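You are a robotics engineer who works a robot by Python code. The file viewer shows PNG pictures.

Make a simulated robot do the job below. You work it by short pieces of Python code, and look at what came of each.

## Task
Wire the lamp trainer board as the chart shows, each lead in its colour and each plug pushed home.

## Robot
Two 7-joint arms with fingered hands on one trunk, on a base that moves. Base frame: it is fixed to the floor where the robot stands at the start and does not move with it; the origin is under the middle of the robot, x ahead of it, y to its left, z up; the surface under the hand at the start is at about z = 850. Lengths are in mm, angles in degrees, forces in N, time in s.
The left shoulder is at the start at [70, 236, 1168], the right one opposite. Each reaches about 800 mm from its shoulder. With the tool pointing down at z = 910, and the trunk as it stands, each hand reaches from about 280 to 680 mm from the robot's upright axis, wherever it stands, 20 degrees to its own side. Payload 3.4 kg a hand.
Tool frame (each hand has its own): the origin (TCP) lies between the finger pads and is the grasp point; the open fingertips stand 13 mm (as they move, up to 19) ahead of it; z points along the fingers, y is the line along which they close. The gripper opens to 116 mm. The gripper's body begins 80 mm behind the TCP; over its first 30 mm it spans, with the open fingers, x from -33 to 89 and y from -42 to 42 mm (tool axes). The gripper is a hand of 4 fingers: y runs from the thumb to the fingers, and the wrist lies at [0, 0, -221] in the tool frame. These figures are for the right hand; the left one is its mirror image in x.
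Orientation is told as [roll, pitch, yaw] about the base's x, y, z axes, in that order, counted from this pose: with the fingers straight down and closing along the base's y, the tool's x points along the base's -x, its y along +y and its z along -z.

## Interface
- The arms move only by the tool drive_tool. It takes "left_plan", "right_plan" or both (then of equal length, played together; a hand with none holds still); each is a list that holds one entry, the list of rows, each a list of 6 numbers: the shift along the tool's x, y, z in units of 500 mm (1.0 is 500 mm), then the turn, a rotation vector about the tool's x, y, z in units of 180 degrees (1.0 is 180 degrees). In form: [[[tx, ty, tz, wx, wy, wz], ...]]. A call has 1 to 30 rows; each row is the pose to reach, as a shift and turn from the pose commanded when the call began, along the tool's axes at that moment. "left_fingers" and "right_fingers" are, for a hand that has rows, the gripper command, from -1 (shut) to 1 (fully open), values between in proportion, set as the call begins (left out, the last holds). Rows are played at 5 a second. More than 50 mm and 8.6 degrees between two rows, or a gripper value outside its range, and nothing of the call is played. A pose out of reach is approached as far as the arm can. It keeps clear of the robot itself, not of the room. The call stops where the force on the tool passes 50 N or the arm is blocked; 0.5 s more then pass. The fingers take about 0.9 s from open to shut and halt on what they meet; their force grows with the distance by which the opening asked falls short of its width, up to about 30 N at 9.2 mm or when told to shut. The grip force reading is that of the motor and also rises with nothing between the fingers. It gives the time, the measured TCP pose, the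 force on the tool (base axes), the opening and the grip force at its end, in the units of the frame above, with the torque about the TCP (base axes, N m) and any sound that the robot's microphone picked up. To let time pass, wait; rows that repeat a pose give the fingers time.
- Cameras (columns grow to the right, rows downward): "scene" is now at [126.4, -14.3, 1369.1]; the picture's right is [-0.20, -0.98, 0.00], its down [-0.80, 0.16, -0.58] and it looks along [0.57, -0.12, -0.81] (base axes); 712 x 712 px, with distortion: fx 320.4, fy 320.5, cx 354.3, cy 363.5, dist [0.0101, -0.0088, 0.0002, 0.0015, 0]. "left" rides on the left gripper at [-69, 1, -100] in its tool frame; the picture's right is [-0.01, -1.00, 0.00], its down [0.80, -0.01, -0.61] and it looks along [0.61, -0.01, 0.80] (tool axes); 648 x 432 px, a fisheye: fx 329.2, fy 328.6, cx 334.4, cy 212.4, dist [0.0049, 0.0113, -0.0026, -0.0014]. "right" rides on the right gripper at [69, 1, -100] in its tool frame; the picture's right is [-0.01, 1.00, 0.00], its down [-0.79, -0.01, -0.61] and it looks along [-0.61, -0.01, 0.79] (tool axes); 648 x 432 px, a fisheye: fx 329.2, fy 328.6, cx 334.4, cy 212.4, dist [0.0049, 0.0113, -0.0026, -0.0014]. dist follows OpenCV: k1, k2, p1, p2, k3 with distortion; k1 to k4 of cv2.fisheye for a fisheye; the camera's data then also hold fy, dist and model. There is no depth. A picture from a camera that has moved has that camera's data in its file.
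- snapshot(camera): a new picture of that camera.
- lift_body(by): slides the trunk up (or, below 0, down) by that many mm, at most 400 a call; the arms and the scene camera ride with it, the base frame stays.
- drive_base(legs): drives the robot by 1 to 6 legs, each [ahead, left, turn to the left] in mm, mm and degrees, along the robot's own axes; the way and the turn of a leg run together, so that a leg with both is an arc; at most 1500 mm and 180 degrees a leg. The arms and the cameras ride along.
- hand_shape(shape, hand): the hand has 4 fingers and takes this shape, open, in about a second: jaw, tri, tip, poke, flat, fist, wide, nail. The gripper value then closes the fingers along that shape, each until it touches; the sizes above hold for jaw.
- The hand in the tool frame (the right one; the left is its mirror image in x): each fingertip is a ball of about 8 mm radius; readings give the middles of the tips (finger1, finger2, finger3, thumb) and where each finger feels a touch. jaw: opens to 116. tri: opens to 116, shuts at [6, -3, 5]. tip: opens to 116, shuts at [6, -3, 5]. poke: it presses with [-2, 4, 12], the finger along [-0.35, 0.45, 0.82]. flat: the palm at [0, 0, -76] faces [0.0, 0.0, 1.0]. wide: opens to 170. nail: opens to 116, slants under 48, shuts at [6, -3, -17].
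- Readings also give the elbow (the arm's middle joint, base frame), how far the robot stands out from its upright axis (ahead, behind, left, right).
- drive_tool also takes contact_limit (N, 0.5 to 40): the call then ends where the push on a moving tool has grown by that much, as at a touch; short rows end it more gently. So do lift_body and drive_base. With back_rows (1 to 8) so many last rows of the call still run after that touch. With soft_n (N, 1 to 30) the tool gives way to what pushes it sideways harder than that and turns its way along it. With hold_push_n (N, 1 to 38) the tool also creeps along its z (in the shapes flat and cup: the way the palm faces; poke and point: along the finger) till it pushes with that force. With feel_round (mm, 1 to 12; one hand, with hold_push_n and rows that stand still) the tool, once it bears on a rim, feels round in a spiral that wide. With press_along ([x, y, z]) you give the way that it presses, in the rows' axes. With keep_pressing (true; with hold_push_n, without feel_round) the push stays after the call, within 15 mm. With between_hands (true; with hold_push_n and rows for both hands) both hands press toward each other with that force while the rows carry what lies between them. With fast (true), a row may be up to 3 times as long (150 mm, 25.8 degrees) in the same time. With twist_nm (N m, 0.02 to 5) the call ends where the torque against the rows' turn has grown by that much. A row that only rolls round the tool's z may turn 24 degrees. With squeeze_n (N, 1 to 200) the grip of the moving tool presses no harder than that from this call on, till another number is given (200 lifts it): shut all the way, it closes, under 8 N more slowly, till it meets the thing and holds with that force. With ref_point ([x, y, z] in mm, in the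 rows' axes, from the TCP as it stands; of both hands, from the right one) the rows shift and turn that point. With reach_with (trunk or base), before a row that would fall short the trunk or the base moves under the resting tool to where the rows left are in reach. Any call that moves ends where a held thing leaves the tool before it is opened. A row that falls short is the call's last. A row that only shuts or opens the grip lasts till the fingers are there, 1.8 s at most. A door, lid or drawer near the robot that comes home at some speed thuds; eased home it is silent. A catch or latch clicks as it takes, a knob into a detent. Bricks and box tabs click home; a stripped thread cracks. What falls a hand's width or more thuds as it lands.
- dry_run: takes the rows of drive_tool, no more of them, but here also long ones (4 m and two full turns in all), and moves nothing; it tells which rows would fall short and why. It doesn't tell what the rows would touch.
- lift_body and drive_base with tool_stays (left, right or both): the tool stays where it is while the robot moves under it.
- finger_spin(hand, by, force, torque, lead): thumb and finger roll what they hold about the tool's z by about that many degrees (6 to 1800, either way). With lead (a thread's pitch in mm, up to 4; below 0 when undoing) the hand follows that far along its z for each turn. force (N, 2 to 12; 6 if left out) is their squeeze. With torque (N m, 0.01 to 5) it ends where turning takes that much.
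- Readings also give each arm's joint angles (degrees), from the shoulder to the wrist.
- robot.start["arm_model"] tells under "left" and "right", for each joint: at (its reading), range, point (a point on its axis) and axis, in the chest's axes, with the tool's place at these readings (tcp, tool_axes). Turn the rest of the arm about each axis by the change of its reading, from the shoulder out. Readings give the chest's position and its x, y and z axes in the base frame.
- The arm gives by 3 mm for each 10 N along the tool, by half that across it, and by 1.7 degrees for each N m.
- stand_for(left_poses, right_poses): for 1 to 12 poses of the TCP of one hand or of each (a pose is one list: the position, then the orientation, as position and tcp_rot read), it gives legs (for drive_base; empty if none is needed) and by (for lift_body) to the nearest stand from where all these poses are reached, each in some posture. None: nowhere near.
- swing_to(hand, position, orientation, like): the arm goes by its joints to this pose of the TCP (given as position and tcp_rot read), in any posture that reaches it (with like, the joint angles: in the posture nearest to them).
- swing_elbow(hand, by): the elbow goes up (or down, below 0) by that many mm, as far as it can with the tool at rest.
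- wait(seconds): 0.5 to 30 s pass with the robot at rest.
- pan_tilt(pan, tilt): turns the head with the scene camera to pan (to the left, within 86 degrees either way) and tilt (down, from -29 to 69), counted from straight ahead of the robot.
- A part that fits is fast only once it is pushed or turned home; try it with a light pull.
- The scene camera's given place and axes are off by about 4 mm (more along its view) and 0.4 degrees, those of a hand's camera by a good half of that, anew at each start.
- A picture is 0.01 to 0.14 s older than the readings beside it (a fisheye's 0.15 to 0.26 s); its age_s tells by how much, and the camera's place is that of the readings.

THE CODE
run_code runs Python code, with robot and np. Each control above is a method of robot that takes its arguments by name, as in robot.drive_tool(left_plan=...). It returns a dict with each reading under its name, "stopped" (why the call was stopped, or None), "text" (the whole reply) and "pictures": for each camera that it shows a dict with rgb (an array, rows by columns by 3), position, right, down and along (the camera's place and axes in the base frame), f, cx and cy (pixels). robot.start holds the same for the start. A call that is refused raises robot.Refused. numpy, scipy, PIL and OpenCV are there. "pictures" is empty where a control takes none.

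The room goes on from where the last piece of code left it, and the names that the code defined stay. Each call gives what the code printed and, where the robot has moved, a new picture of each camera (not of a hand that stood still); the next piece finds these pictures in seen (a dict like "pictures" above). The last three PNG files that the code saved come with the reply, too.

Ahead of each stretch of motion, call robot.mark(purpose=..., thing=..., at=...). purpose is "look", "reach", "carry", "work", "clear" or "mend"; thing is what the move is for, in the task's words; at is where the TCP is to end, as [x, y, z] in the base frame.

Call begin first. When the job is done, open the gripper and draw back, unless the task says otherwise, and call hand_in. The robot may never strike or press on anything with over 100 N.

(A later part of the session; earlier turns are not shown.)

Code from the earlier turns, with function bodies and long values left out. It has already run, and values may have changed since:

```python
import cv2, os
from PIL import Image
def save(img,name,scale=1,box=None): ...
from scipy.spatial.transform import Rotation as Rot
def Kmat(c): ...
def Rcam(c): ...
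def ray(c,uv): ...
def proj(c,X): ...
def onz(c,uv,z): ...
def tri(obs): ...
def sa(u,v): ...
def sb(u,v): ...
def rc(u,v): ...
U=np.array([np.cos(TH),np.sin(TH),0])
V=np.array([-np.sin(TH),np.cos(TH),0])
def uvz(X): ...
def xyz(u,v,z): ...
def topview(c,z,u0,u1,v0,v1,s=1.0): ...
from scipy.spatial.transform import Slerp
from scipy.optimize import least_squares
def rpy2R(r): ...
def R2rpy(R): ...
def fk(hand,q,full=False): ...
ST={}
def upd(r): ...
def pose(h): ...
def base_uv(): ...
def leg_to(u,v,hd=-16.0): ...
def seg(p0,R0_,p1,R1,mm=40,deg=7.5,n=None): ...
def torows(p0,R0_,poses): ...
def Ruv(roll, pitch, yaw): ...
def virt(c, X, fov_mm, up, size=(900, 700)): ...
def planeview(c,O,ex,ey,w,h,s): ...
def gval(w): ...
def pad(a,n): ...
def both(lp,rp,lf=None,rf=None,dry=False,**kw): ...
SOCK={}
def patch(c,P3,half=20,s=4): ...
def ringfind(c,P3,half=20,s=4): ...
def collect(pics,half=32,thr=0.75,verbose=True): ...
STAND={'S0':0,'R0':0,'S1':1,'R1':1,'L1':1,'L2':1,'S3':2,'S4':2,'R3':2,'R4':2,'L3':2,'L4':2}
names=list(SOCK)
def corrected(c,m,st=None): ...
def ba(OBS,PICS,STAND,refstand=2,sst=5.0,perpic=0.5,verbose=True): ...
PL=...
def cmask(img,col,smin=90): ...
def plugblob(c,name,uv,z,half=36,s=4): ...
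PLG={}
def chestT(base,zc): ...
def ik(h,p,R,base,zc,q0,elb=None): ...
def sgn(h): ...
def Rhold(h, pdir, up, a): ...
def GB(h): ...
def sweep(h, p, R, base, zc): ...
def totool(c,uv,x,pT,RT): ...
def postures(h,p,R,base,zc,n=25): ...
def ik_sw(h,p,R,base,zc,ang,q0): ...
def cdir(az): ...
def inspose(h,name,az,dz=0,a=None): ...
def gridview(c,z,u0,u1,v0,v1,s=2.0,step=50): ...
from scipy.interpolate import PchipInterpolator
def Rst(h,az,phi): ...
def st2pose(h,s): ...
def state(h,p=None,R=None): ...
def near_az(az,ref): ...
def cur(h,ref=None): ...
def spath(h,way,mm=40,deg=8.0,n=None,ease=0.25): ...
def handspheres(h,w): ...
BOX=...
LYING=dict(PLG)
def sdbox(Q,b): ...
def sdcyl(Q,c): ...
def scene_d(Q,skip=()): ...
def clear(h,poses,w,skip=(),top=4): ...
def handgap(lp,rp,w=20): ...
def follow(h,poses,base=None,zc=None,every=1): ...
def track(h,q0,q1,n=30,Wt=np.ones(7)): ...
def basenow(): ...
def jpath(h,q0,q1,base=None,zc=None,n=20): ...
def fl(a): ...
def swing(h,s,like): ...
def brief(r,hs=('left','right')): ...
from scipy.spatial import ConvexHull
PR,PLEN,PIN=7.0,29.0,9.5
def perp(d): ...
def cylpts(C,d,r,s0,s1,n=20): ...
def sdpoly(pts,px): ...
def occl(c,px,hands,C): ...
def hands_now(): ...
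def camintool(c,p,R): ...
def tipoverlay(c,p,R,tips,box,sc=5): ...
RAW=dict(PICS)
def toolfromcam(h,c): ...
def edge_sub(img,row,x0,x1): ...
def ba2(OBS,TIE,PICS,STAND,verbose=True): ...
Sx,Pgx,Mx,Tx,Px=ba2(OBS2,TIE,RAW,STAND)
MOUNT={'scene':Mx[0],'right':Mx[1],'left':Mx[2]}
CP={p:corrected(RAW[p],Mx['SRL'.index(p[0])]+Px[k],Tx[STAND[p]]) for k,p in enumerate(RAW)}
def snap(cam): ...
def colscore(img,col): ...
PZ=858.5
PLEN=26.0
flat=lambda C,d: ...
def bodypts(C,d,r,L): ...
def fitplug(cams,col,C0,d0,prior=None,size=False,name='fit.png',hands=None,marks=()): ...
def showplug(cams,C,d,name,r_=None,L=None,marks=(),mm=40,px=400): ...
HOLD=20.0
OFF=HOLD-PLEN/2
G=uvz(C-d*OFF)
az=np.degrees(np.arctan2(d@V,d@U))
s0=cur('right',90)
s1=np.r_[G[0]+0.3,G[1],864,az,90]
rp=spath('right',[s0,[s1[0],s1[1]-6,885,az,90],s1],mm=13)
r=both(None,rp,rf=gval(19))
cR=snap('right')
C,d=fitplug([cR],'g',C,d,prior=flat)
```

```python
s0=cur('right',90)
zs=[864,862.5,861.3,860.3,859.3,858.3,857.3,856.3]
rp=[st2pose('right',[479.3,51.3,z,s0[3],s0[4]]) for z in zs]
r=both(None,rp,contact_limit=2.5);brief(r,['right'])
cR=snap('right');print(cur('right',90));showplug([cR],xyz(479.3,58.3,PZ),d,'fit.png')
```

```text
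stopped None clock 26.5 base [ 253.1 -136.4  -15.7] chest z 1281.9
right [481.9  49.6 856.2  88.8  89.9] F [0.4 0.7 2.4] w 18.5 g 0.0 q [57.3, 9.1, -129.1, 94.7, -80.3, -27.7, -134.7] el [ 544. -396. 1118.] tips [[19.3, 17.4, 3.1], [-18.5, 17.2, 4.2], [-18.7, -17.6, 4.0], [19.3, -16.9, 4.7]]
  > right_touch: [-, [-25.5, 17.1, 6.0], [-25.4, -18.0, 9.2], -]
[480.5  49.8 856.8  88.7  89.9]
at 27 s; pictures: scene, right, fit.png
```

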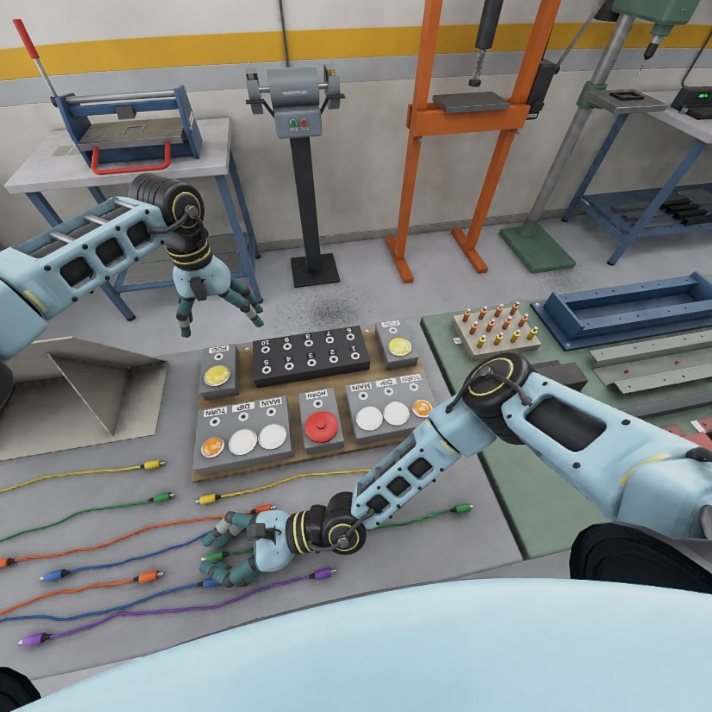

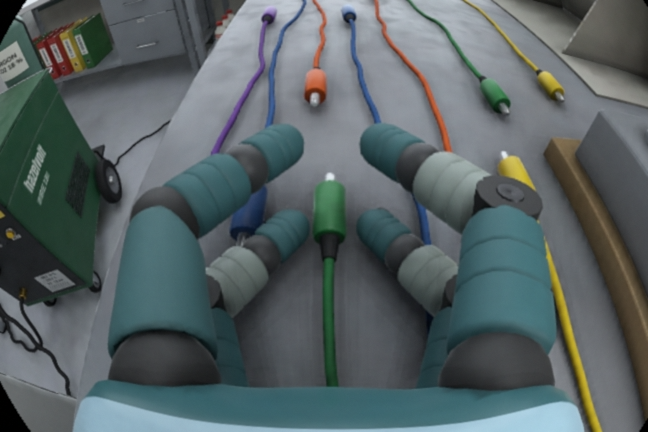

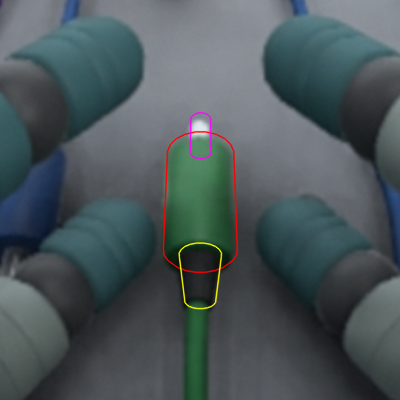

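```python
PZ=857.0;TZ=849.5;BOX['table']=(367,915,-440,655,800,TZ)
s0=cur('right',90)
r=both(None,[st2pose('right',s0+[-0.8,2.0,0.3,0,0])]);brief(r,['right'])
r=both(None,[pose('right')]*2,rf=gval(4));brief(r,['right'])
cR=snap('right');print(cur('right',90));C,d=fitplug([cR],'g',xyz(479.5,58.7,PZ),d,prior=flat);print(uvz(C),uvz(d)*100)
```

```text
stopped None clock 27.2 base [ 253.1 -136.4  -15.7] chest z 1280.8
right [481.9  50.1 856.   88.7  90. ] F [ 0.  -1.9  5.9] w 18.5 g 0.0 q [57.2, 8.9, -129.0, 94.4, -80.5, -27.6, -134.3] el [ 544. -396. 1118.] tips [[19.3, 17.4, 3.1], [-18.5, 17.2, 4.2], [-18.7, -17.6, 4.0], [19.3, -16.9, 4.7]]
  > right_touch: [-, [-24.6, 18.1, 7.3], [-24.3, -18.0, 12.2], -]
stopped None clock 28.5 base [ 253.1 -136.3  -15.7] chest z 1281.4
right [481.2  52.2 857.5  88.6  90.2] F [-1.  -0.1  5. ] w 8.1 g 13.6 q [57.1, 8.8, -129.0, 94.2, -80.7, -27.7, -134.2] el [ 543. -394. 1117.] tips [[19.3, 5.0, 1.3], [-19.3, 11.3, 4.4], [-19.6, -12.9, 3.8], [18.8, -5.4, 2.0]]
  > left_mean force: [-0.12, -0.1, 0.1]
  > right_mean force: [-1.15, -0.5, 5.93]
  > right_touch: [-, [-19.1, 6.3, 3.9], [-20.1, -9.4, 5.9], -]
[480.1  51.6 857.6  88.8  90.1]
[479.7  59.6 857. ] [ 3.3 99.9 -0. ]
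at 29 s; pictures: scene, right, fit.png
```

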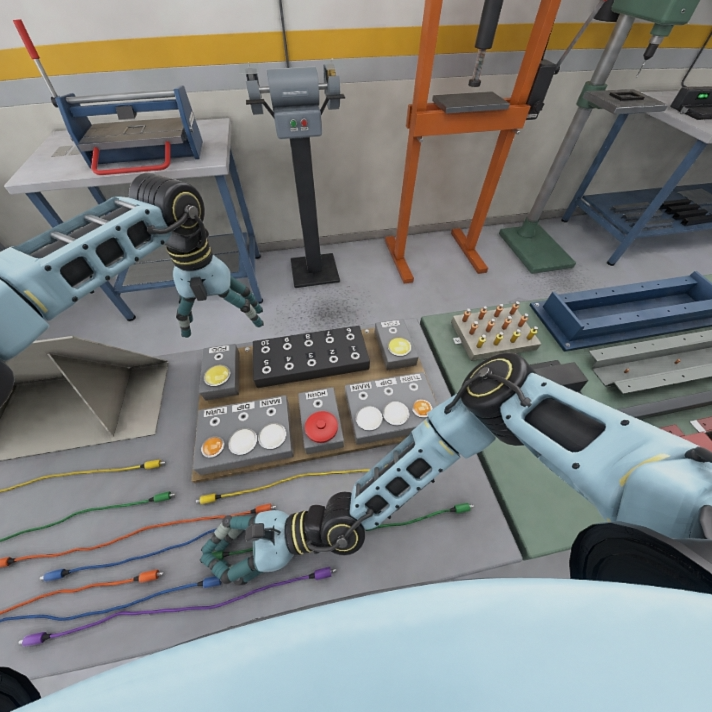

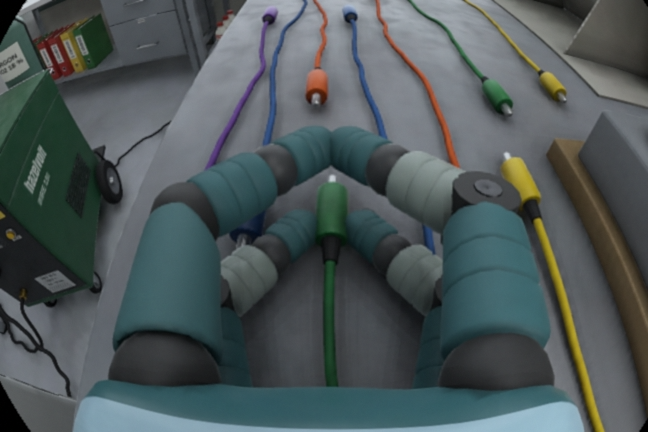

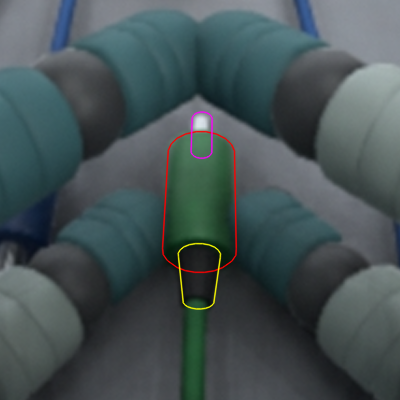

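```python
LYING.pop('gB_L',None)
def jfollow(h,poses,q=None,base=None,zc=None):
    base=base or basenow();zc=zc or ST['chest position'][2];q=np.array(ST[h+'_joint angles'],float) if q is None else q;out=[]
    for p,R in poses:
        q,e,el=ik(h,p,R,base,zc,q);out.append((q,e,el))
    return out
def resample(poses,mm=40,deg=8,n=None):
    dl=[max(np.linalg.norm(b[0]-a[0])/mm,np.degrees(np.linalg.norm(Rot.from_matrix(a[1].T@b[1]).as_rotvec()))/deg)+1e-9 for a,b in zip(poses,poses[1:])]
    L=np.r_[0,np.cumsum(dl)];n=n or int(np.ceil(L[-1]+0.5));w=np.ones(n)
    if n>3 and n-L[-1]>=0.5: w[-1]=0.5
    x=np.minimum(np.cumsum(w)/w.sum()*L[-1],L[-1]);sl=Slerp(L,Rot.from_matrix(np.array([p[1] for p in poses])));Pp=np.array([p[0] for p in poses])
    return [(np.array([np.interp(t,L,Pp[:,k]) for k in range(3)]),sl(t).as_matrix()) for t in x]
s0=cur('right',90)
hold=[630,-350,985,-60,0]
lift=[st2pose('right',s0+[0,-dv,dz,0,0]) for dz,dv in((7,1),(16,4),(28,12))]
q0=jfollow('right',lift)[-1][0]
q1,_,el=ik_sw('right',*st2pose('right',hold),basenow(),1281,90,np.array([90,40,-80,100,-80,80,20.]));print(q0,q1,el)
for pp,RR in jpath('right',q0,q1,n=10): print(state('right',pp,RR).round(),uvz(pp-221*RR[:,2]).round(),np.round(RR[2,1],2))
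way=[s0+[0,-12,28,0,0],[500,-50,945,85,55],[560,-180,1000,25,12],hold]
rp=lift+spath('right',way);print(len(rp))
for i,o in enumerate(jfollow('right',rp)): print(i+1,o[0].round(),round(o[1],1),o[2].round())
print(both(None,rp[:30],dry=True))
```

```text
[  61.1   13.2 -128.8  102.8  -74.6  -27.4 -139.9] [ 71.8  69.3 -85.1 115.7 -86.3  77.9  14.7] [ 444.2 -617.5 1245.4]
[480.  40. 886.  89.  90.] [ 476. -173.  962.] -0.0
[497.  20. 883.  86.  85.] [ 506. -187.  976.] -0.25
[515.  -5. 883.  79.  78.] [ 535. -203.  992.] -0.46
[534. -35. 887.  67.  70.] [ 563. -222. 1010.] -0.63
[553. -68. 893.  49.  59.] [ 590. -244. 1031.] -0.72
[ 571. -106.  902.   26.   39.] [ 613. -269. 1054.] -0.74
[ 589. -148.  914.    4.   15.] [ 633. -296. 1079.] -0.67
[ 604. -194.  928.  -14.    0.] [ 649. -325. 1106.] -0.55
[ 617. -243.  944.  -30.   -5.] [ 661. -355. 1136.] -0.37
[ 626. -295.  963.  -44.   -4.] [ 667. -386. 1166.] -0.18
[ 630. -350.  985.  -60.   -0.] [ 668. -416. 1198.] -0.0
29
1 [  58.   10. -129.   97.  -79.  -28. -135.] 0.0 [ 547. -397. 1122.]
2 [  59.   11. -129.   99.  -77.  -27. -138.] 0.0 [ 550. -402. 1127.]
3 [  61.   13. -129.  103.  -75.  -27. -140.] 0.0 [ 554. -412. 1135.]
4 [  74.   10. -135.  112.  -52.  -30. -151.] 0.0 [ 582. -400. 1189.]
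5 [  87.    6. -138.  119.  -35.  -33. -155.] 0.0 [ 597. -381. 1245.]
6 [  98.    2. -139.  125.  -21.  -33. -155.] 0.0 [ 599. -360. 1301.]
7 [ 110.   -3. -139.  129.   -9.  -30. -154.] 0.0 [ 588. -340. 1354.]
8 [ 120.   -7. -138.  131.    2.  -25. -152.] 0.0 [ 567. -320. 1401.]
9 [ 130.  -11. -137.  132.   11.  -20. -149.] 0.0 [ 539. -299. 1437.]
10 [ 139.  -16. -136.  132.   20.  -13. -145.] 0.0 [ 508. -278. 1464.]
11 [ 147.  -20. -135.  131.   26.   -6. -140.] 0.0 [ 477. -259. 1481.]
12 [ 152.  -23. -136.  129.  -27.    2.  -78.] 0.2 [ 455. -246. 1488.]
13 [ 152.  -22. -136.  127.  -24.    9.  -76.] 0.0 [ 457. -252. 1490.]
14 [ 151.  -20. -137.  125.  -21.   15.  -73.] 0.0 [ 462. -258. 1491.]
15 [ 150.  -19. -139.  123.  -18.   20.  -71.] 0.0 [ 468. -264. 1490.]
16 [ 149.  -18. -142.  122.  -16.   24.  -69.] 0.0 [ 474. -271. 1489.]
17 [ 148.  -16. -145.  120.  -13.   27.  -67.] 0.0 [ 481. -279. 1487.]
18 [ 145.  -12. -147.  120.  -18.   30.  -60.] 0.0 [ 496. -299. 1484.]
19 [ 140.   -3. -147.  119.  -31.   34.  -46.] 0.0 [ 519. -341. 1474.]
20 [ 136.    5. -147.  119.  -39.   38.  -37.] 0.0 [ 533. -378. 1461.]
21 [ 133.   12. -147.  118.  -44.   42.  -30.] 0.0 [ 539. -413. 1448.]
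22 [ 130.   19. -147.  118.  -48.   45.  -25.] 0.0 [ 541. -445. 1435.]
23 [ 129.   25. -147.  117.  -51.   48.  -19.] 0.0 [ 538. -474. 1422.]
24 [ 127.   32. -147.  117.  -54.   50.  -14.] 0.0 [ 531. -502. 1409.]
25 [ 126.   38. -147.  116.  -57.   51.  -10.] 0.0 [ 522. -526. 1397.]
26 [ 126.   43. -147.  116.  -59.   53.   -5.] 0.0 [ 510. -548. 1384.]
27 [ 125.   49. -147.  116.  -62.   54.    0.] 0.0 [ 496. -568. 1372.]
28 [ 125.   54. -147.  116.  -65.   55.    6.] 0.0 [ 481. -584. 1360.]
29 [ 124.   57. -147.  116.  -66.   55.    9.] 0.0 [ 474. -592. 1355.]
every row is in reach
right fingertips at the last pose, as now bent (base frame): [[513.0, -547.0, 978.0], [497.0, -512.0, 985.0], [522.0, -506.0, 985.0], [524.0, -544.0, 977.0]]
at 29 s; pictures: scene
```

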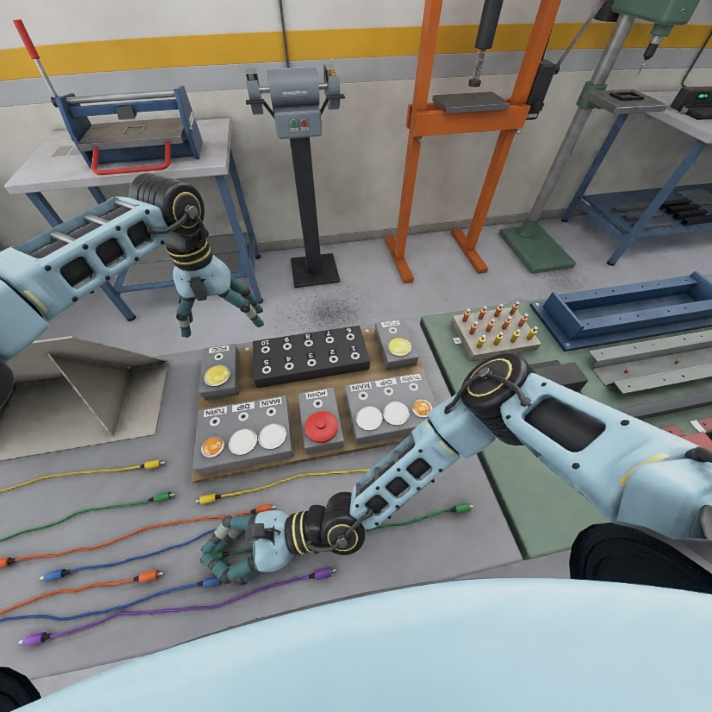

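```python
def jspline(h,Q,base=None,zc=None,n=60,T=None):
    base=base or basenow();zc=zc or ST['chest position'][2];cp,cR=chestT(base,zc);Q=np.array(Q,float)
    T=np.r_[0,np.cumsum(np.linalg.norm(np.diff(Q,axis=0),axis=1)+1e-6)] if T is None else np.array(T,float)
    f=PchipInterpolator(T,Q);out=[]
    for q in f(np.linspace(0,T[-1],n)):
        p,R=fk(h,q);out.append((cp+cR@p,cR@R))
    return out
def pin_ends(P_,a,b):
    # shift a model path so that it starts exactly at pose a and ends exactly at pose b
    da=a[0]-P_[0][0];db=b[0]-P_[-1][0];ra=Rot.from_matrix(a[1]@P_[0][1].T).as_rotvec();rb=Rot.from_matrix(b[1]@P_[-1][1].T).as_rotvec();n=len(P_)-1
    return [(p+da*(1-i/n)+db*i/n,Rot.from_rotvec(ra*(1-i/n)+rb*i/n).as_matrix()@R) for i,(p,R) in enumerate(P_)]
via=[510,-40,965,78,72]
for ang in (70,80,90):
    print(ik_sw('right',*st2pose('right',via),basenow(),1281,ang,q0))
def qvia(q0,q1,t,dJ): return q0+(q1-q0)*np.array(t)+np.array(dJ,float)
qv=qvia(q0,q1,[.4,.4,.5,.4,.4,.33,.18],[14,0,0,8,0,0,0])
Pj=pin_ends(jspline('right',[q0,qv,q1]),lift[-1],st2pose('right',hold))
for pp,RR in Pj[::6]: print(state('right',pp,RR).round(),uvz(pp-221*RR[:,2]).round(),np.round(RR[2,1],2))
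rp=lift+resample(Pj);print(len(rp),clear('right',rp[2:],8))
for i,o in list(enumerate(jfollow('right',rp)))[::2]: print(i+1,o[0].round(),round(o[1],1),o[2].round())
print(both(None,rp[:30],dry=True))
```

```text
(array([  56.3,   37. , -104.3,  134.1,   11.2,  -36.8,  133.7]), 9.930788990047404, array([ 517.6, -513.8, 1145.4]))
(array([  67.4,   33.9, -113.7,  134.1,    4.1,  -35.7,  148.4]), 9.935480794193381, array([ 544.4, -502. , 1178.3]))
(array([  77.3,   29.4, -121.9,  134.1,   -3.4,  -35.6,  163.5]), 8.497334581850055, array([ 566.3, -484.4, 1212.2]))
[480.  40. 886.  89.  90.] [ 476. -173.  962.] -0.0
[546.  27. 952.  89.  89.] [ 545. -185. 1032.] -0.02
[ 591.    4. 1014.   89.   86.] [ 591. -204. 1103.] -0.05
[ 621.  -32. 1030.   84.   80.] [ 618. -230. 1140.] -0.17
[ 646.  -77. 1027.   73.   72.] [ 640. -259. 1161.] -0.33
[ 665. -127. 1026.   58.   62.] [ 656. -291. 1181.] -0.46
[ 675. -178. 1024.   37.   49.] [ 667. -323. 1198.] -0.54
[ 676. -228. 1020.   10.   31.] [ 672. -353. 1209.] -0.54
[ 669. -276. 1013.  -16.   12.] [ 674. -380. 1214.] -0.44
[ 652. -318. 1000.  -41.    2.] [ 672. -402. 1210.] -0.23
28 [(24.5, 'bB_R', 'Btip', 0), (24.8, 'oA_R', 'Bfin', 0), (28.1, 'table', 'Btip', 0), (47.0, 'bA_R', 'palm', 0)]
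1 [  58.   10. -129.   97.  -79.  -28. -135.] 0.0 [ 547. -397. 1122.]
3 [  61.   13. -129.  103.  -75.  -27. -140.] 0.0 [ 554. -412. 1135.]
5 [  72.   19. -124.  108.  -76.  -19. -130.] 0.0 [ 573. -437. 1183.]
7 [  80.   27. -117.  113.  -81.   -8. -118.] 0.0 [ 574. -472. 1224.]
9 [  83.   36. -110.  116.  -73.    8. -113.] 0.0 [ 559. -512. 1246.]
11 [  91.   41. -114.  116.  -68.   14. -101.] 0.0 [ 549. -531. 1276.]
13 [  99.   45. -119.  116.  -65.   20.  -89.] 0.0 [ 537. -546. 1301.]
15 [ 106.   48. -124.  116.  -64.   25.  -76.] 0.0 [ 525. -557. 1321.]
17 [ 112.   50. -130.  116.  -63.   30.  -63.] 0.0 [ 512. -565. 1337.]
19 [ 117.   51. -135.  116.  -62.   34.  -50.] 0.0 [ 502. -571. 1350.]
21 [ 122.   52. -140.  116.  -61.   38.  -37.] 0.0 [ 493. -575. 1360.]
23 [ 126.   52. -146.  116.  -60.   42.  -24.] 0.0 [ 487. -576. 1369.]
25 [ 126.   54. -147.  116.  -63.   47.  -10.] 0.0 [ 481. -583. 1365.]
27 [ 125.   56. -147.  116.  -66.   53.    5.] 0.0 [ 475. -590. 1357.]
every row is in reach
right fingertips at the last pose, as now bent (base frame): [[513.0, -547.0, 978.0], [497.0, -512.0, 985.0], [522.0, -506.0, 985.0], [524.0, -544.0, 977.0]]
at 29 s; pictures: scene
```

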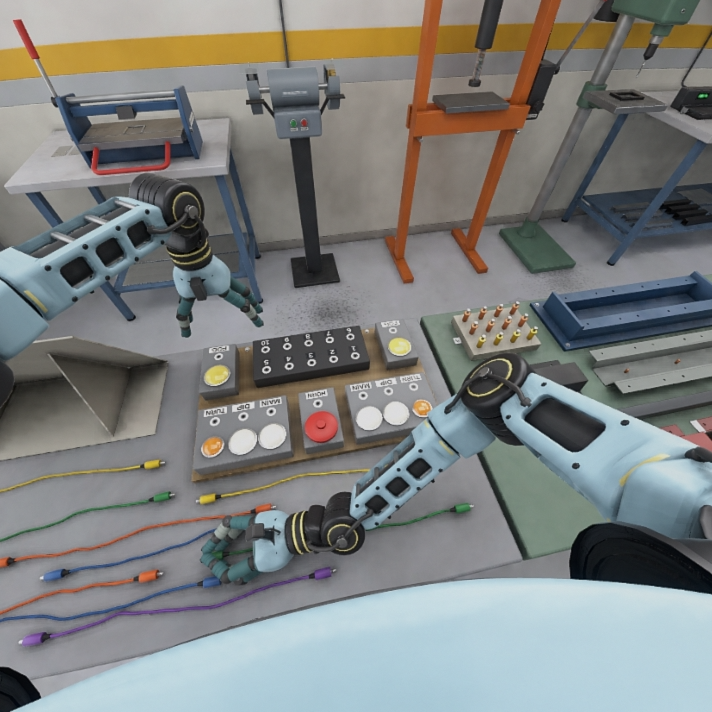

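```python
way=[s0+[0,-12,28,0,0],[515,-55,940,82,72],[580,-190,985,35,40],hold]
rp=lift+spath('right',way);print(len(rp),clear('right',rp[2:],8))
t=both(None,rp,dry=True);print(t.split('\n')[0])
if t.startswith('every row') and len(rp)<=30:
    robot.mark(purpose='carry',thing='green lead',at=fl(rp[-1][0]))
    r=both(None,rp);brief(r,['right'])
```

```text
27 [(24.5, 'bB_R', 'Btip', 0), (24.8, 'oA_R', 'Bfin', 0), (28.1, 'table', 'Btip', 0), (47.0, 'bA_R', 'palm', 0)]
every row is in reach
stopped None clock 36.4 base [ 253.1 -136.4  -15.7] chest z 1279.9
right [ 628.7 -348.8  982.3  -60.3   -0.1] F [-1.   0.5 -0.6] w 7.3 g 12.5 q [38.9, 62.7, -46.9, 116.5, -96.4, 91.3, 15.5] el [ 428. -608. 1181.] tips [[19.4, 5.6, 1.9], [-19.3, 11.3, 4.4], [-19.1, -11.8, 3.6], [18.8, -5.4, 2.0]]
  > right_touch: [-, [-19.0, 6.3, 3.9], [-18.3, -6.3, 3.8], -]
at 37 s; pictures: scene, right
```

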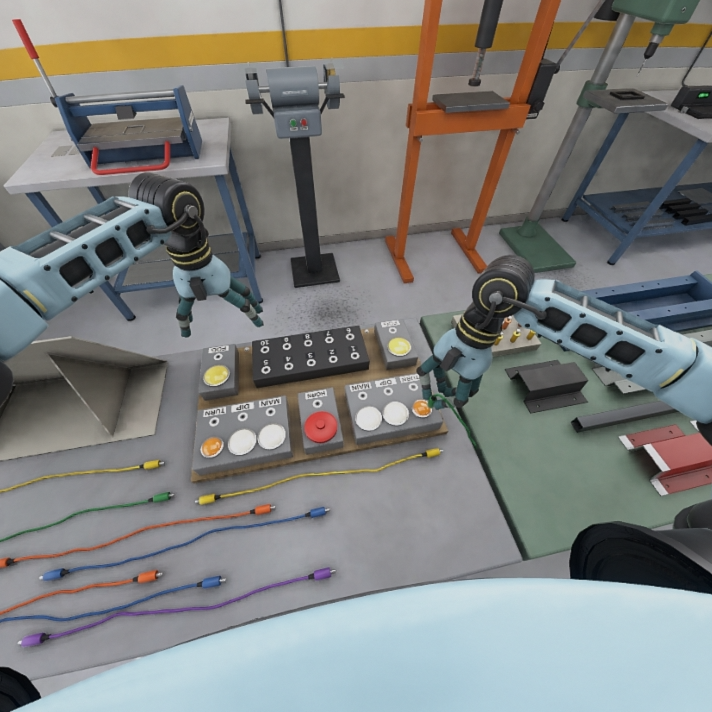

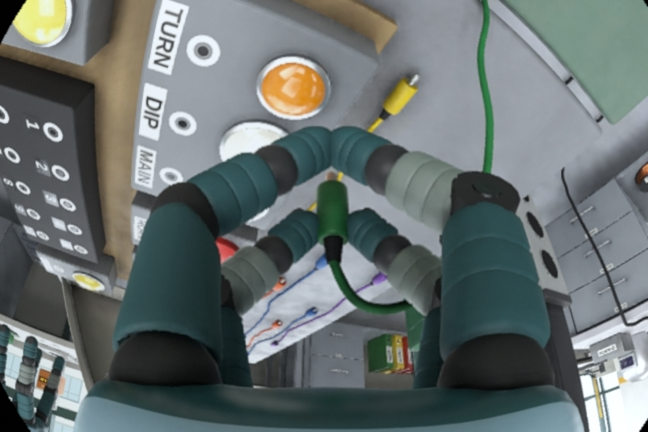

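```python
cS=snap('scene');cR=snap('right');cL=snap('left')
save(cS['rgb'],'a.png',5,(380,330,600,590))
save(cR['rgb'],'b.png',3,(280,0,648,380))
save(cL['rgb'],'c.png',2)
```

```text
at 41 s; pictures: a.png, b.png, c.png
```

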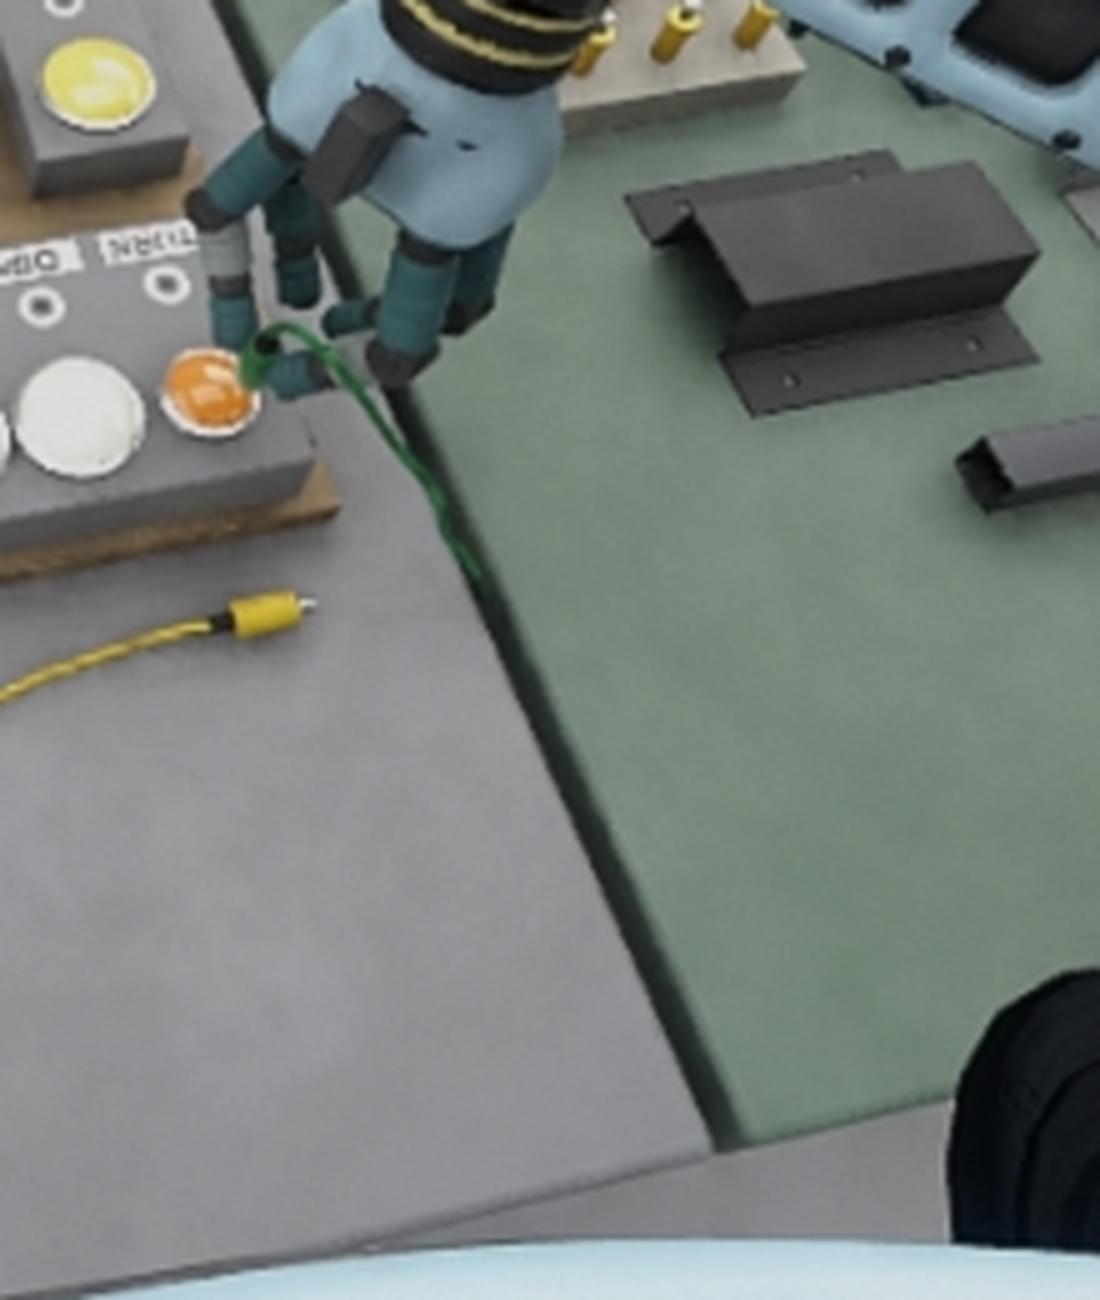

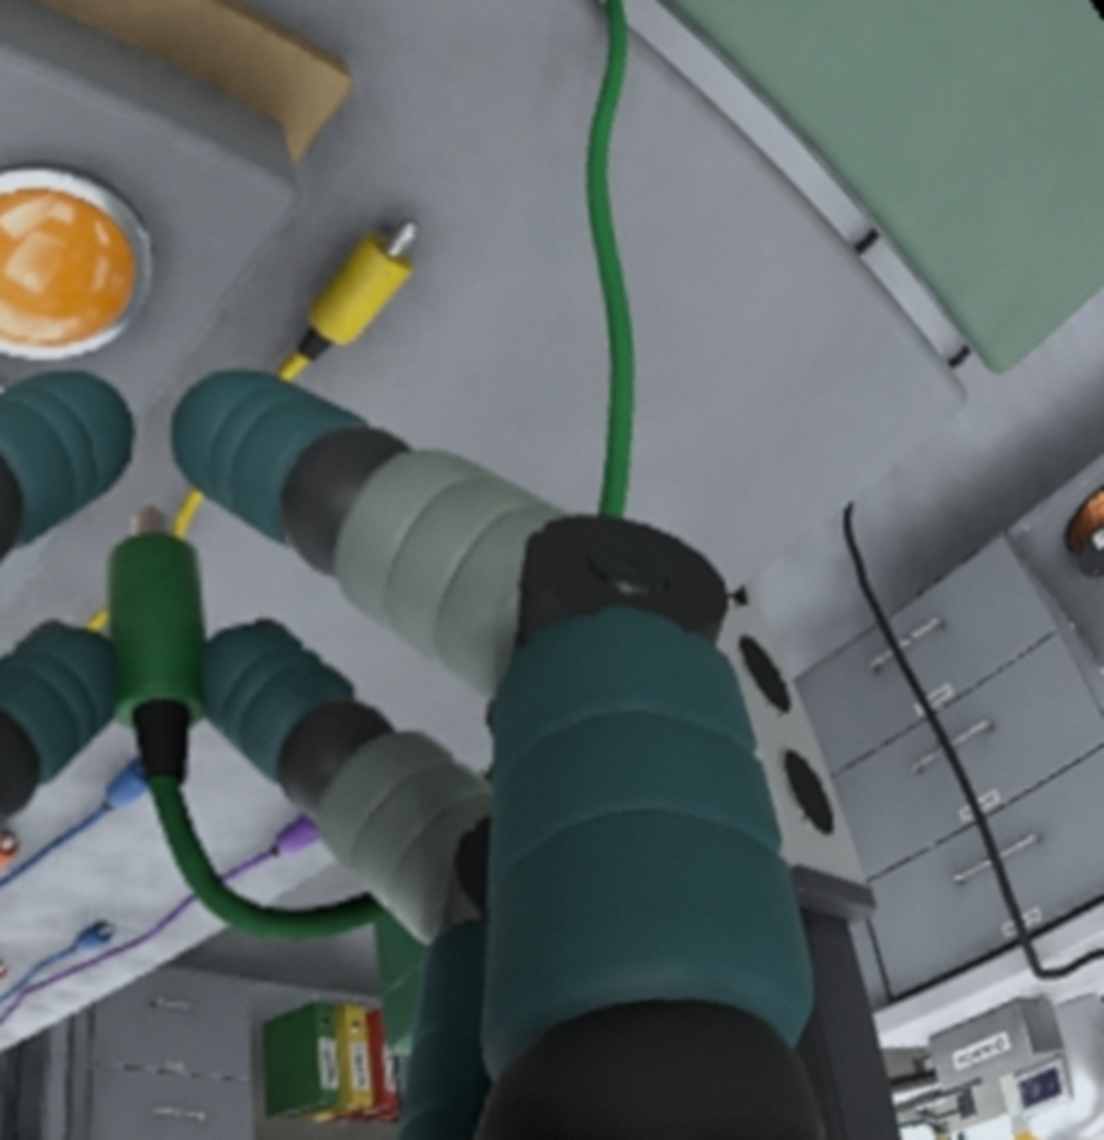

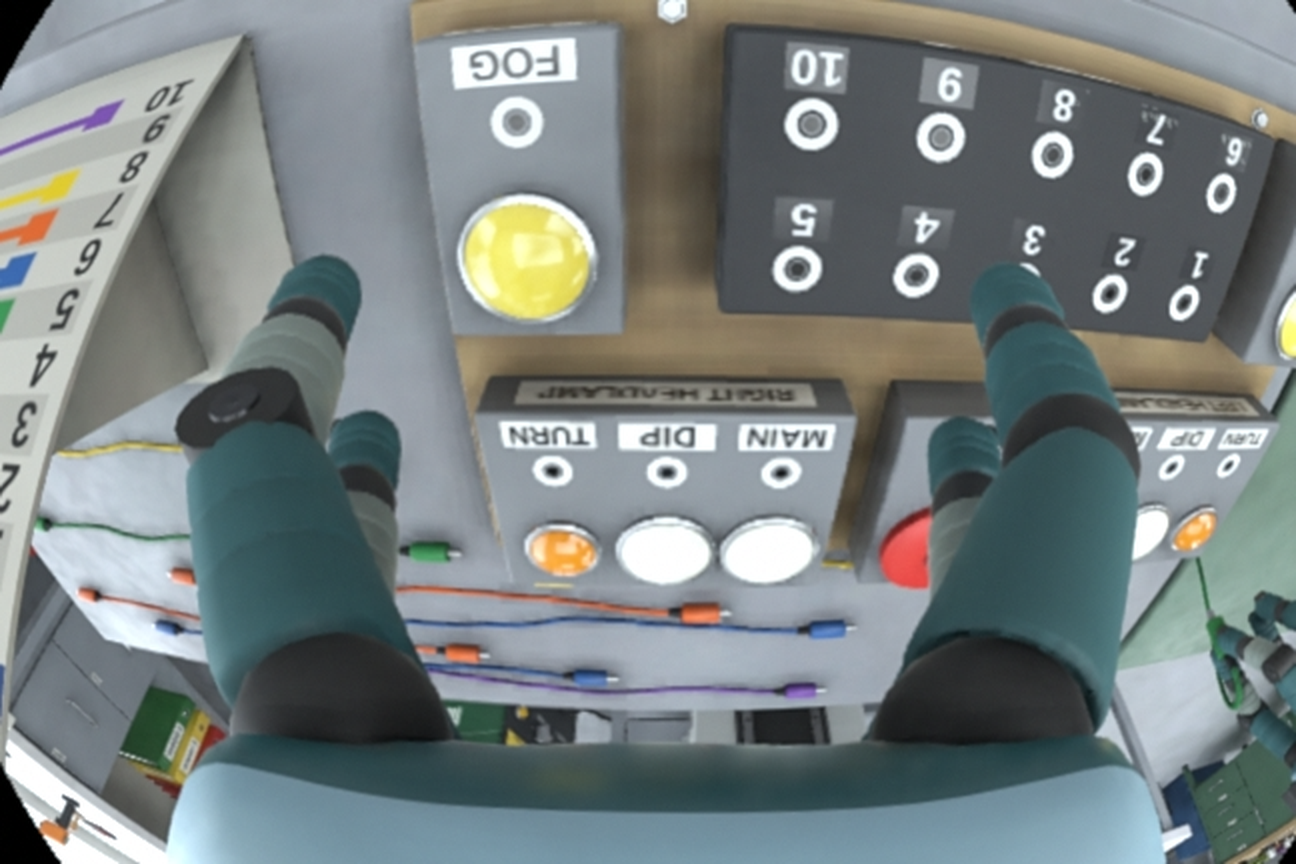

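```python
ra=lambda u,v:(380+u/5-.4,330+v/5-.4);rb=lambda u,v:(280+u/3-.33,v/3-.33)
X,e=tri([(cS,ra(748,1143)),(cR,rb(1000,372))]);print('bench corner',uvz(X),e)
X,e=tri([(cS,ra(715,1150)),(cR,rb(965,398))]);print('table corner',uvz(X),e)
print('table edge',[uvz(onz(cR,rb(*q),850)) for q in((620,30),(850,252),(945,365))])
print('bench edge',[uvz(onz(cR,rb(*q),850)) for q in((665,0),(875,225),(970,345))])
print('entry',uvz(onz(cS,ra(482,590),850)),uvz(onz(cR,rb(615,5),850)))
def tricurve(c1,pts1,c2,pts2):
    P2=np.array(pts2,float);P2=np.vstack([np.linspace(a,b,12) for a,b in zip(P2,P2[1:])]);out=[]
    for q in pts1:
        o=[tri([(c1,q),(c2,w)]) for w in P2];i=int(np.argmin([sum(e) for _,e in o]));out.append((uvz(o[i][0]).round(),round(sum(o[i][1]),1)))
    return out
print(tricurve(cR,[rb(*q) for q in((615,5),(603,120),(600,200),(620,350),(613,510),(370,910),(280,925),(200,880),(163,790))],cS,[ra(*q) for q in((262,342),(285,328),(315,342),(350,385),(400,450),(435,490),(448,535),(482,590))]))
print(cur('right',-60))
```

```text
bench corner [ 371.9 -461.8  844.2] [0.18441238991509754, 0.2526708499032689]
table corner [ 372.8 -447.5  844.7] [1.1075237184051059, 1.5097505660894446]
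table edge [array([ 567.8, -446. ,  850. ]), array([ 469.5, -446.8,  850. ]), array([ 402.9, -447.4,  850. ])]
bench edge [array([ 564.4, -458.5,  850. ]), array([ 470.3, -457.6,  850. ]), array([ 402.1, -458.4,  850. ])]
entry [ 570.7 -451.9  850. ] [ 572.8 -449.8  850. ]
[(array([ 574., -450.,  853.]), 0.1), (array([ 580., -430.,  890.]), 0.5), (array([ 583., -421.,  912.]), 0.2), (array([ 579., -408.,  940.]), 0.3), (array([ 579., -395.,  965.]), 0.1), (array([ 604., -358., 1016.]), 1.2), (array([ 614., -352., 1017.]), 0.3), (array([ 619., -341., 1008.]), 0.3), (array([ 625., -345.,  997.]), 3.8)]
[ 629.1 -348.6  984.2  -60.3   -0. ]
at 41 s; pictures: none, as the robot has not moved
```

```python
LYING.pop('gB_R',None)
s0=cur('right',-60)
rp=spath('right',[s0,[620,-405,1010,-60,0],[618,-420,1060,-60,0],[618,-420,1215,-60,0]],mm=12)
print(len(rp),both(None,rp,dry=True).split('\n')[0])
robot.mark(purpose='mend',thing='green lead',at=fl(rp[-1][0]))
r=both(None,rp,contact_limit=2.0);brief(r,['right'])
```

```text
24 every row is in reach
stopped stopped in row 22 (right hand): the force on the tool changed by as much as was asked; the commanded pose now lies on the row's line, as far along as the tool got clock 55.0 base [ 253.1 -136.4  -15.7] chest z 1286.7
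right [ 617.8 -419.7 1181.5  -59.8    0. ] F [ 0.5 -0.1 -1.5] w 4.7 g 0.0 q [60.6, 71.3, -35.5, 113.5, -71.9, 114.6, 15.2] el [ 424. -630. 1258.] tips [[18.4, 9.7, 3.6], [-19.5, 12.2, 4.5], [-19.0, -11.5, 4.8], [18.7, -10.1, 4.9]]
  > right_touch: [-, [-19.3, 7.3, 4.6], [-18.0, -6.5, 5.3], -]
  > stopped in row 22 (right hand): the force on the tool changed by as much as was asked; the commanded pose now lies on the row's line, as far along as the tool got
at 55 s; pictures: scene, right
```

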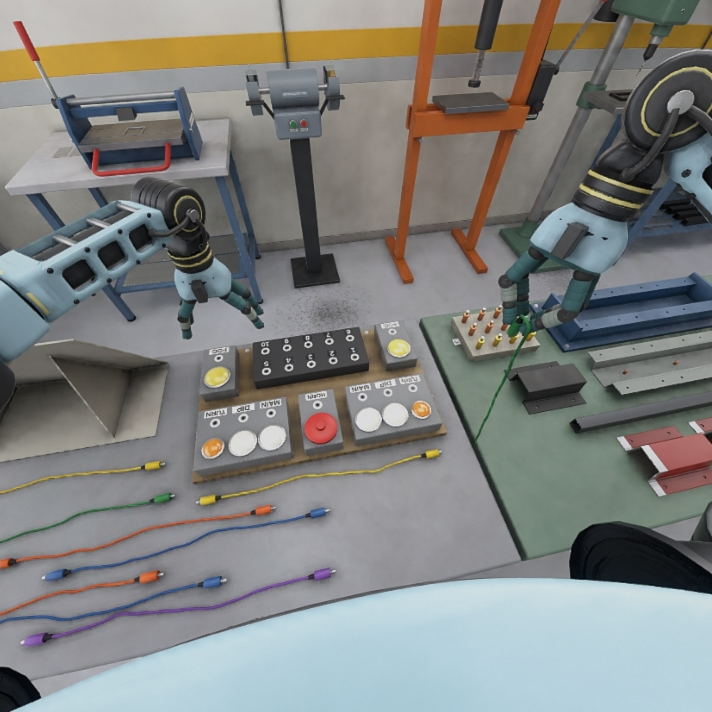

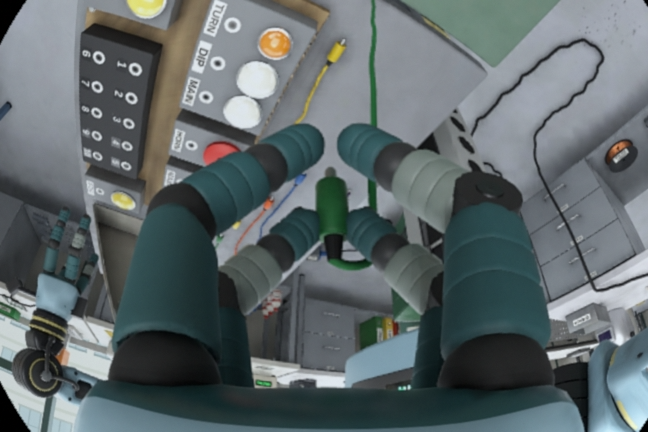

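```python
cS=snap('scene');cR=snap('right')
save(cS['rgb'],'a.png',6,(440,290,580,470))
save(cR['rgb'],'b.png',4,(300,0,500,290))
print(tricurve(cR,[(373,2),(373,30),(373,60),(373,100),(372,190)],cS,[(528,330),(515,352),(505,373),(494,400),(485,424),(476,441)]))
print('table edge',[uvz(onz(cR,q,850)) for q in((402,9),(440,34),(480,68))])
print('entry',uvz(onz(cS,(476,441),850)))
print(ST['text'])
```

```text
[(array([ 601., -459.,  957.]), 0.2), (array([ 601., -449., 1010.]), 0.2), (array([ 600., -441., 1052.]), 0.3), (array([ 599., -433., 1091.]), 0.1), (array([ 611., -437., 1172.]), 0.1)]
table edge [array([ 539.7, -450.3,  850. ]), array([ 477.8, -450.9,  850. ]), array([ 395.6, -446.5,  850. ])]
entry [ 585.8 -460.6  850. ]
clock: 55.0
left_position: [816.9, -231.1, 1034.8]
left_tcp_rot: [0.0, -0.2, -16.0]
left_wrist_force: [0.7, -0.4, -0.4]
left_ft_torque: [0.0, -0.01, 0.01]
left_gripper_width: 115.8
left_grasp_force: 0.0
left_shape: jaw
left_fingertips: [[-19.1, 65.9, 5.3], [19.0, 65.3, 4.5], [19.1, -65.4, 5.1], [-19.3, -66.1, 4.9]]
left_joint angles: [86.2, 20.8, -88.7, 58.6, -93.1, 87.8, -52.2]
left_elbow: [610.1, -1.2, 1270.1]
right_position: [483.0, -592.7, 1180.9]
right_tcp_rot: [0.0, -15.0, 104.2]
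right_wrist_force: [0.5, -0.2, -1.5]
right_ft_torque: [-0.04, -0.04, 0.0]
right_gripper_width: 4.7
right_grasp_force: 0.0
right_shape: tip
right_fingertips: [[18.4, 9.7, 3.6], [-19.5, 12.2, 4.5], [-19.0, -11.5, 4.8], [18.7, -10.1, 4.9]]
right_touch: [-, [-19.3, 7.3, 4.6], [-18.0, -6.5, 5.3], -]
right_joint angles: [60.6, 71.3, -35.5, 113.5, -71.9, 114.6, 15.2]
right_elbow: [233.9, -722.3, 1258.1]
right joints allow a turn about the tool's z of: [160.0, -180.0]
trunk travel left (down, up): [-793.0, 147.0]
robot x, y, heading: [205.7, -200.9, -15.7]
stands out: [692.0, 263.0, 370.0, 564.0]
chest position: [208.0, -205.6, 1286.7]
chest axes: [[0.9616, -0.2745, -0.0031], [0.2745, 0.9616, 0.0011], [0.0027, -0.0019, 1.0]]
head pan, tilt: [-11.6, 54.2]
stopped in row 22 (right hand): the force on the tool changed by as much as was asked; the commanded pose now lies on the row's line, as far along as the tool got
at 59 s; pictures: a.png, b.png
```

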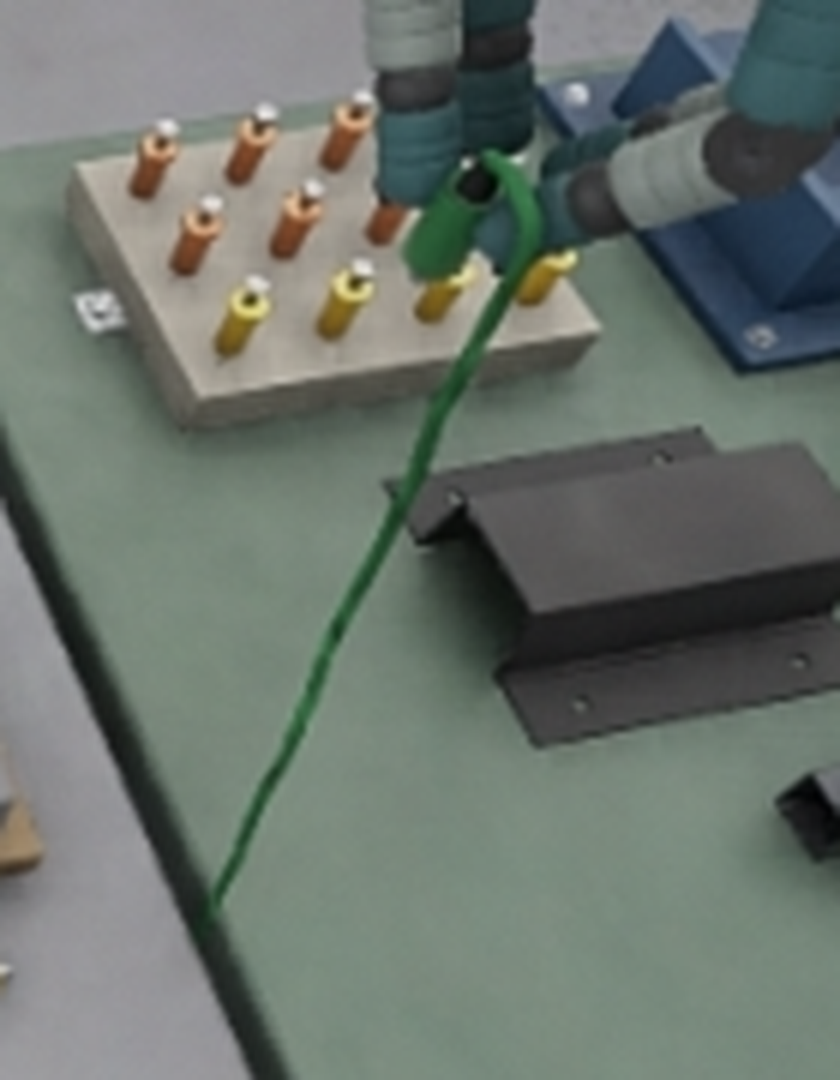

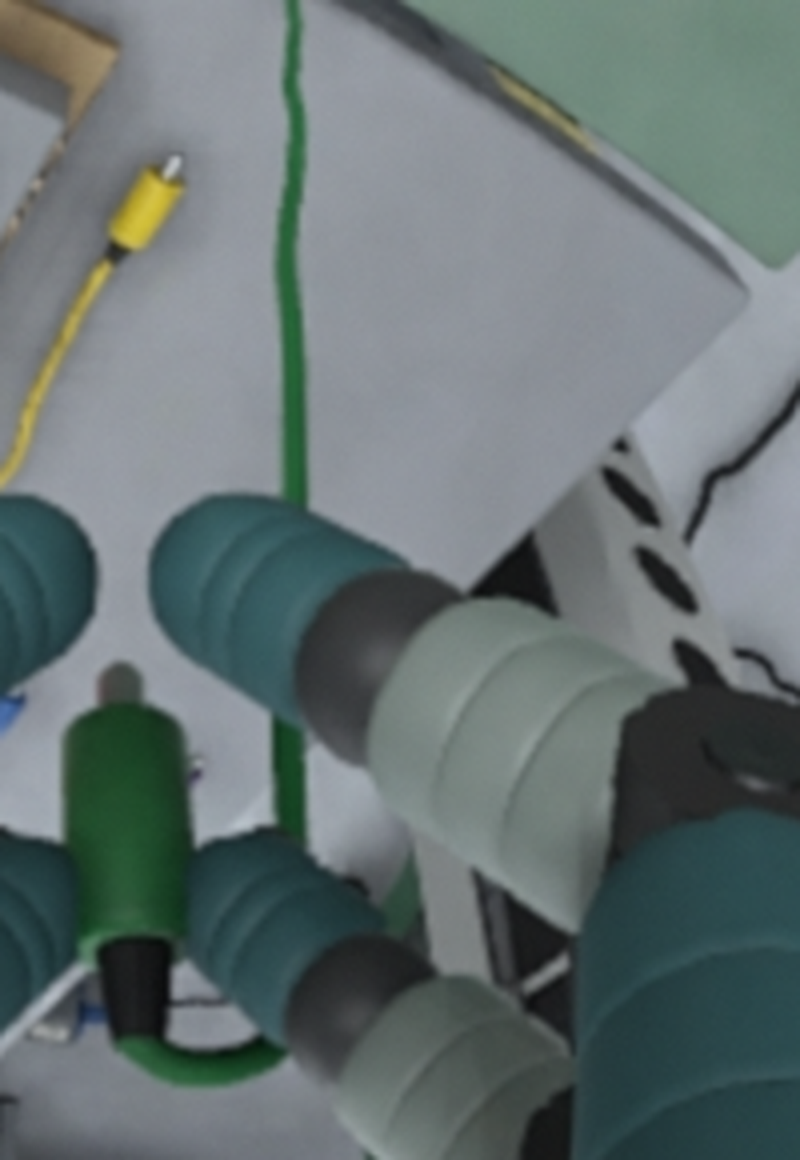

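```python
rb=lambda u,v:(300+u/4-.375,v/4-.375)
for z in (850,845):
    print(z,'table edge',[uvz(onz(cR,rb(*q),z)) for q in((335,3),(480,92),(600,178),(745,293))])
    print(z,'bench edge',[uvz(onz(cR,rb(*q),z)) for q in((405,2),(500,66),(600,143),(760,262))])
a=gridview(CP['R4'],850,540,930,-500,-400,2.2);b=gridview(CP['S3'],850,540,930,-500,-400,2.2);c_=gridview(CP['R3'],850,540,930,-500,-400,2.2);d_=gridview(cR,850,340,730,-500,-400,2.2);e_=gridview(CP['S3'],850,340,730,-500,-400,2.2)
Image.fromarray(np.hstack([a,b,c_,d_,e_])).save('a.png')
```

```text
850 table edge [array([ 565.4, -447.1,  850. ]), array([ 510. , -447.9,  850. ]), array([ 457.4, -447.3,  850. ]), array([ 382.3, -446.3,  850. ])]
850 bench edge [array([ 547.7, -459.3,  850. ]), array([ 510.2, -458.9,  850. ]), array([ 465.9, -457.3,  850. ]), array([ 387. , -459.1,  850. ])]
845 table edge [array([ 564.1, -446.2,  845. ]), array([ 508. , -447.1,  845. ]), array([ 454.7, -446.4,  845. ]), array([ 378.8, -445.4,  845. ])]
845 bench edge [array([ 546.2, -458.6,  845. ]), array([ 508.2, -458.2,  845. ]), array([ 463.3, -456.5,  845. ]), array([ 383.5, -458.4,  845. ])]
at 59 s; pictures: a.png
```

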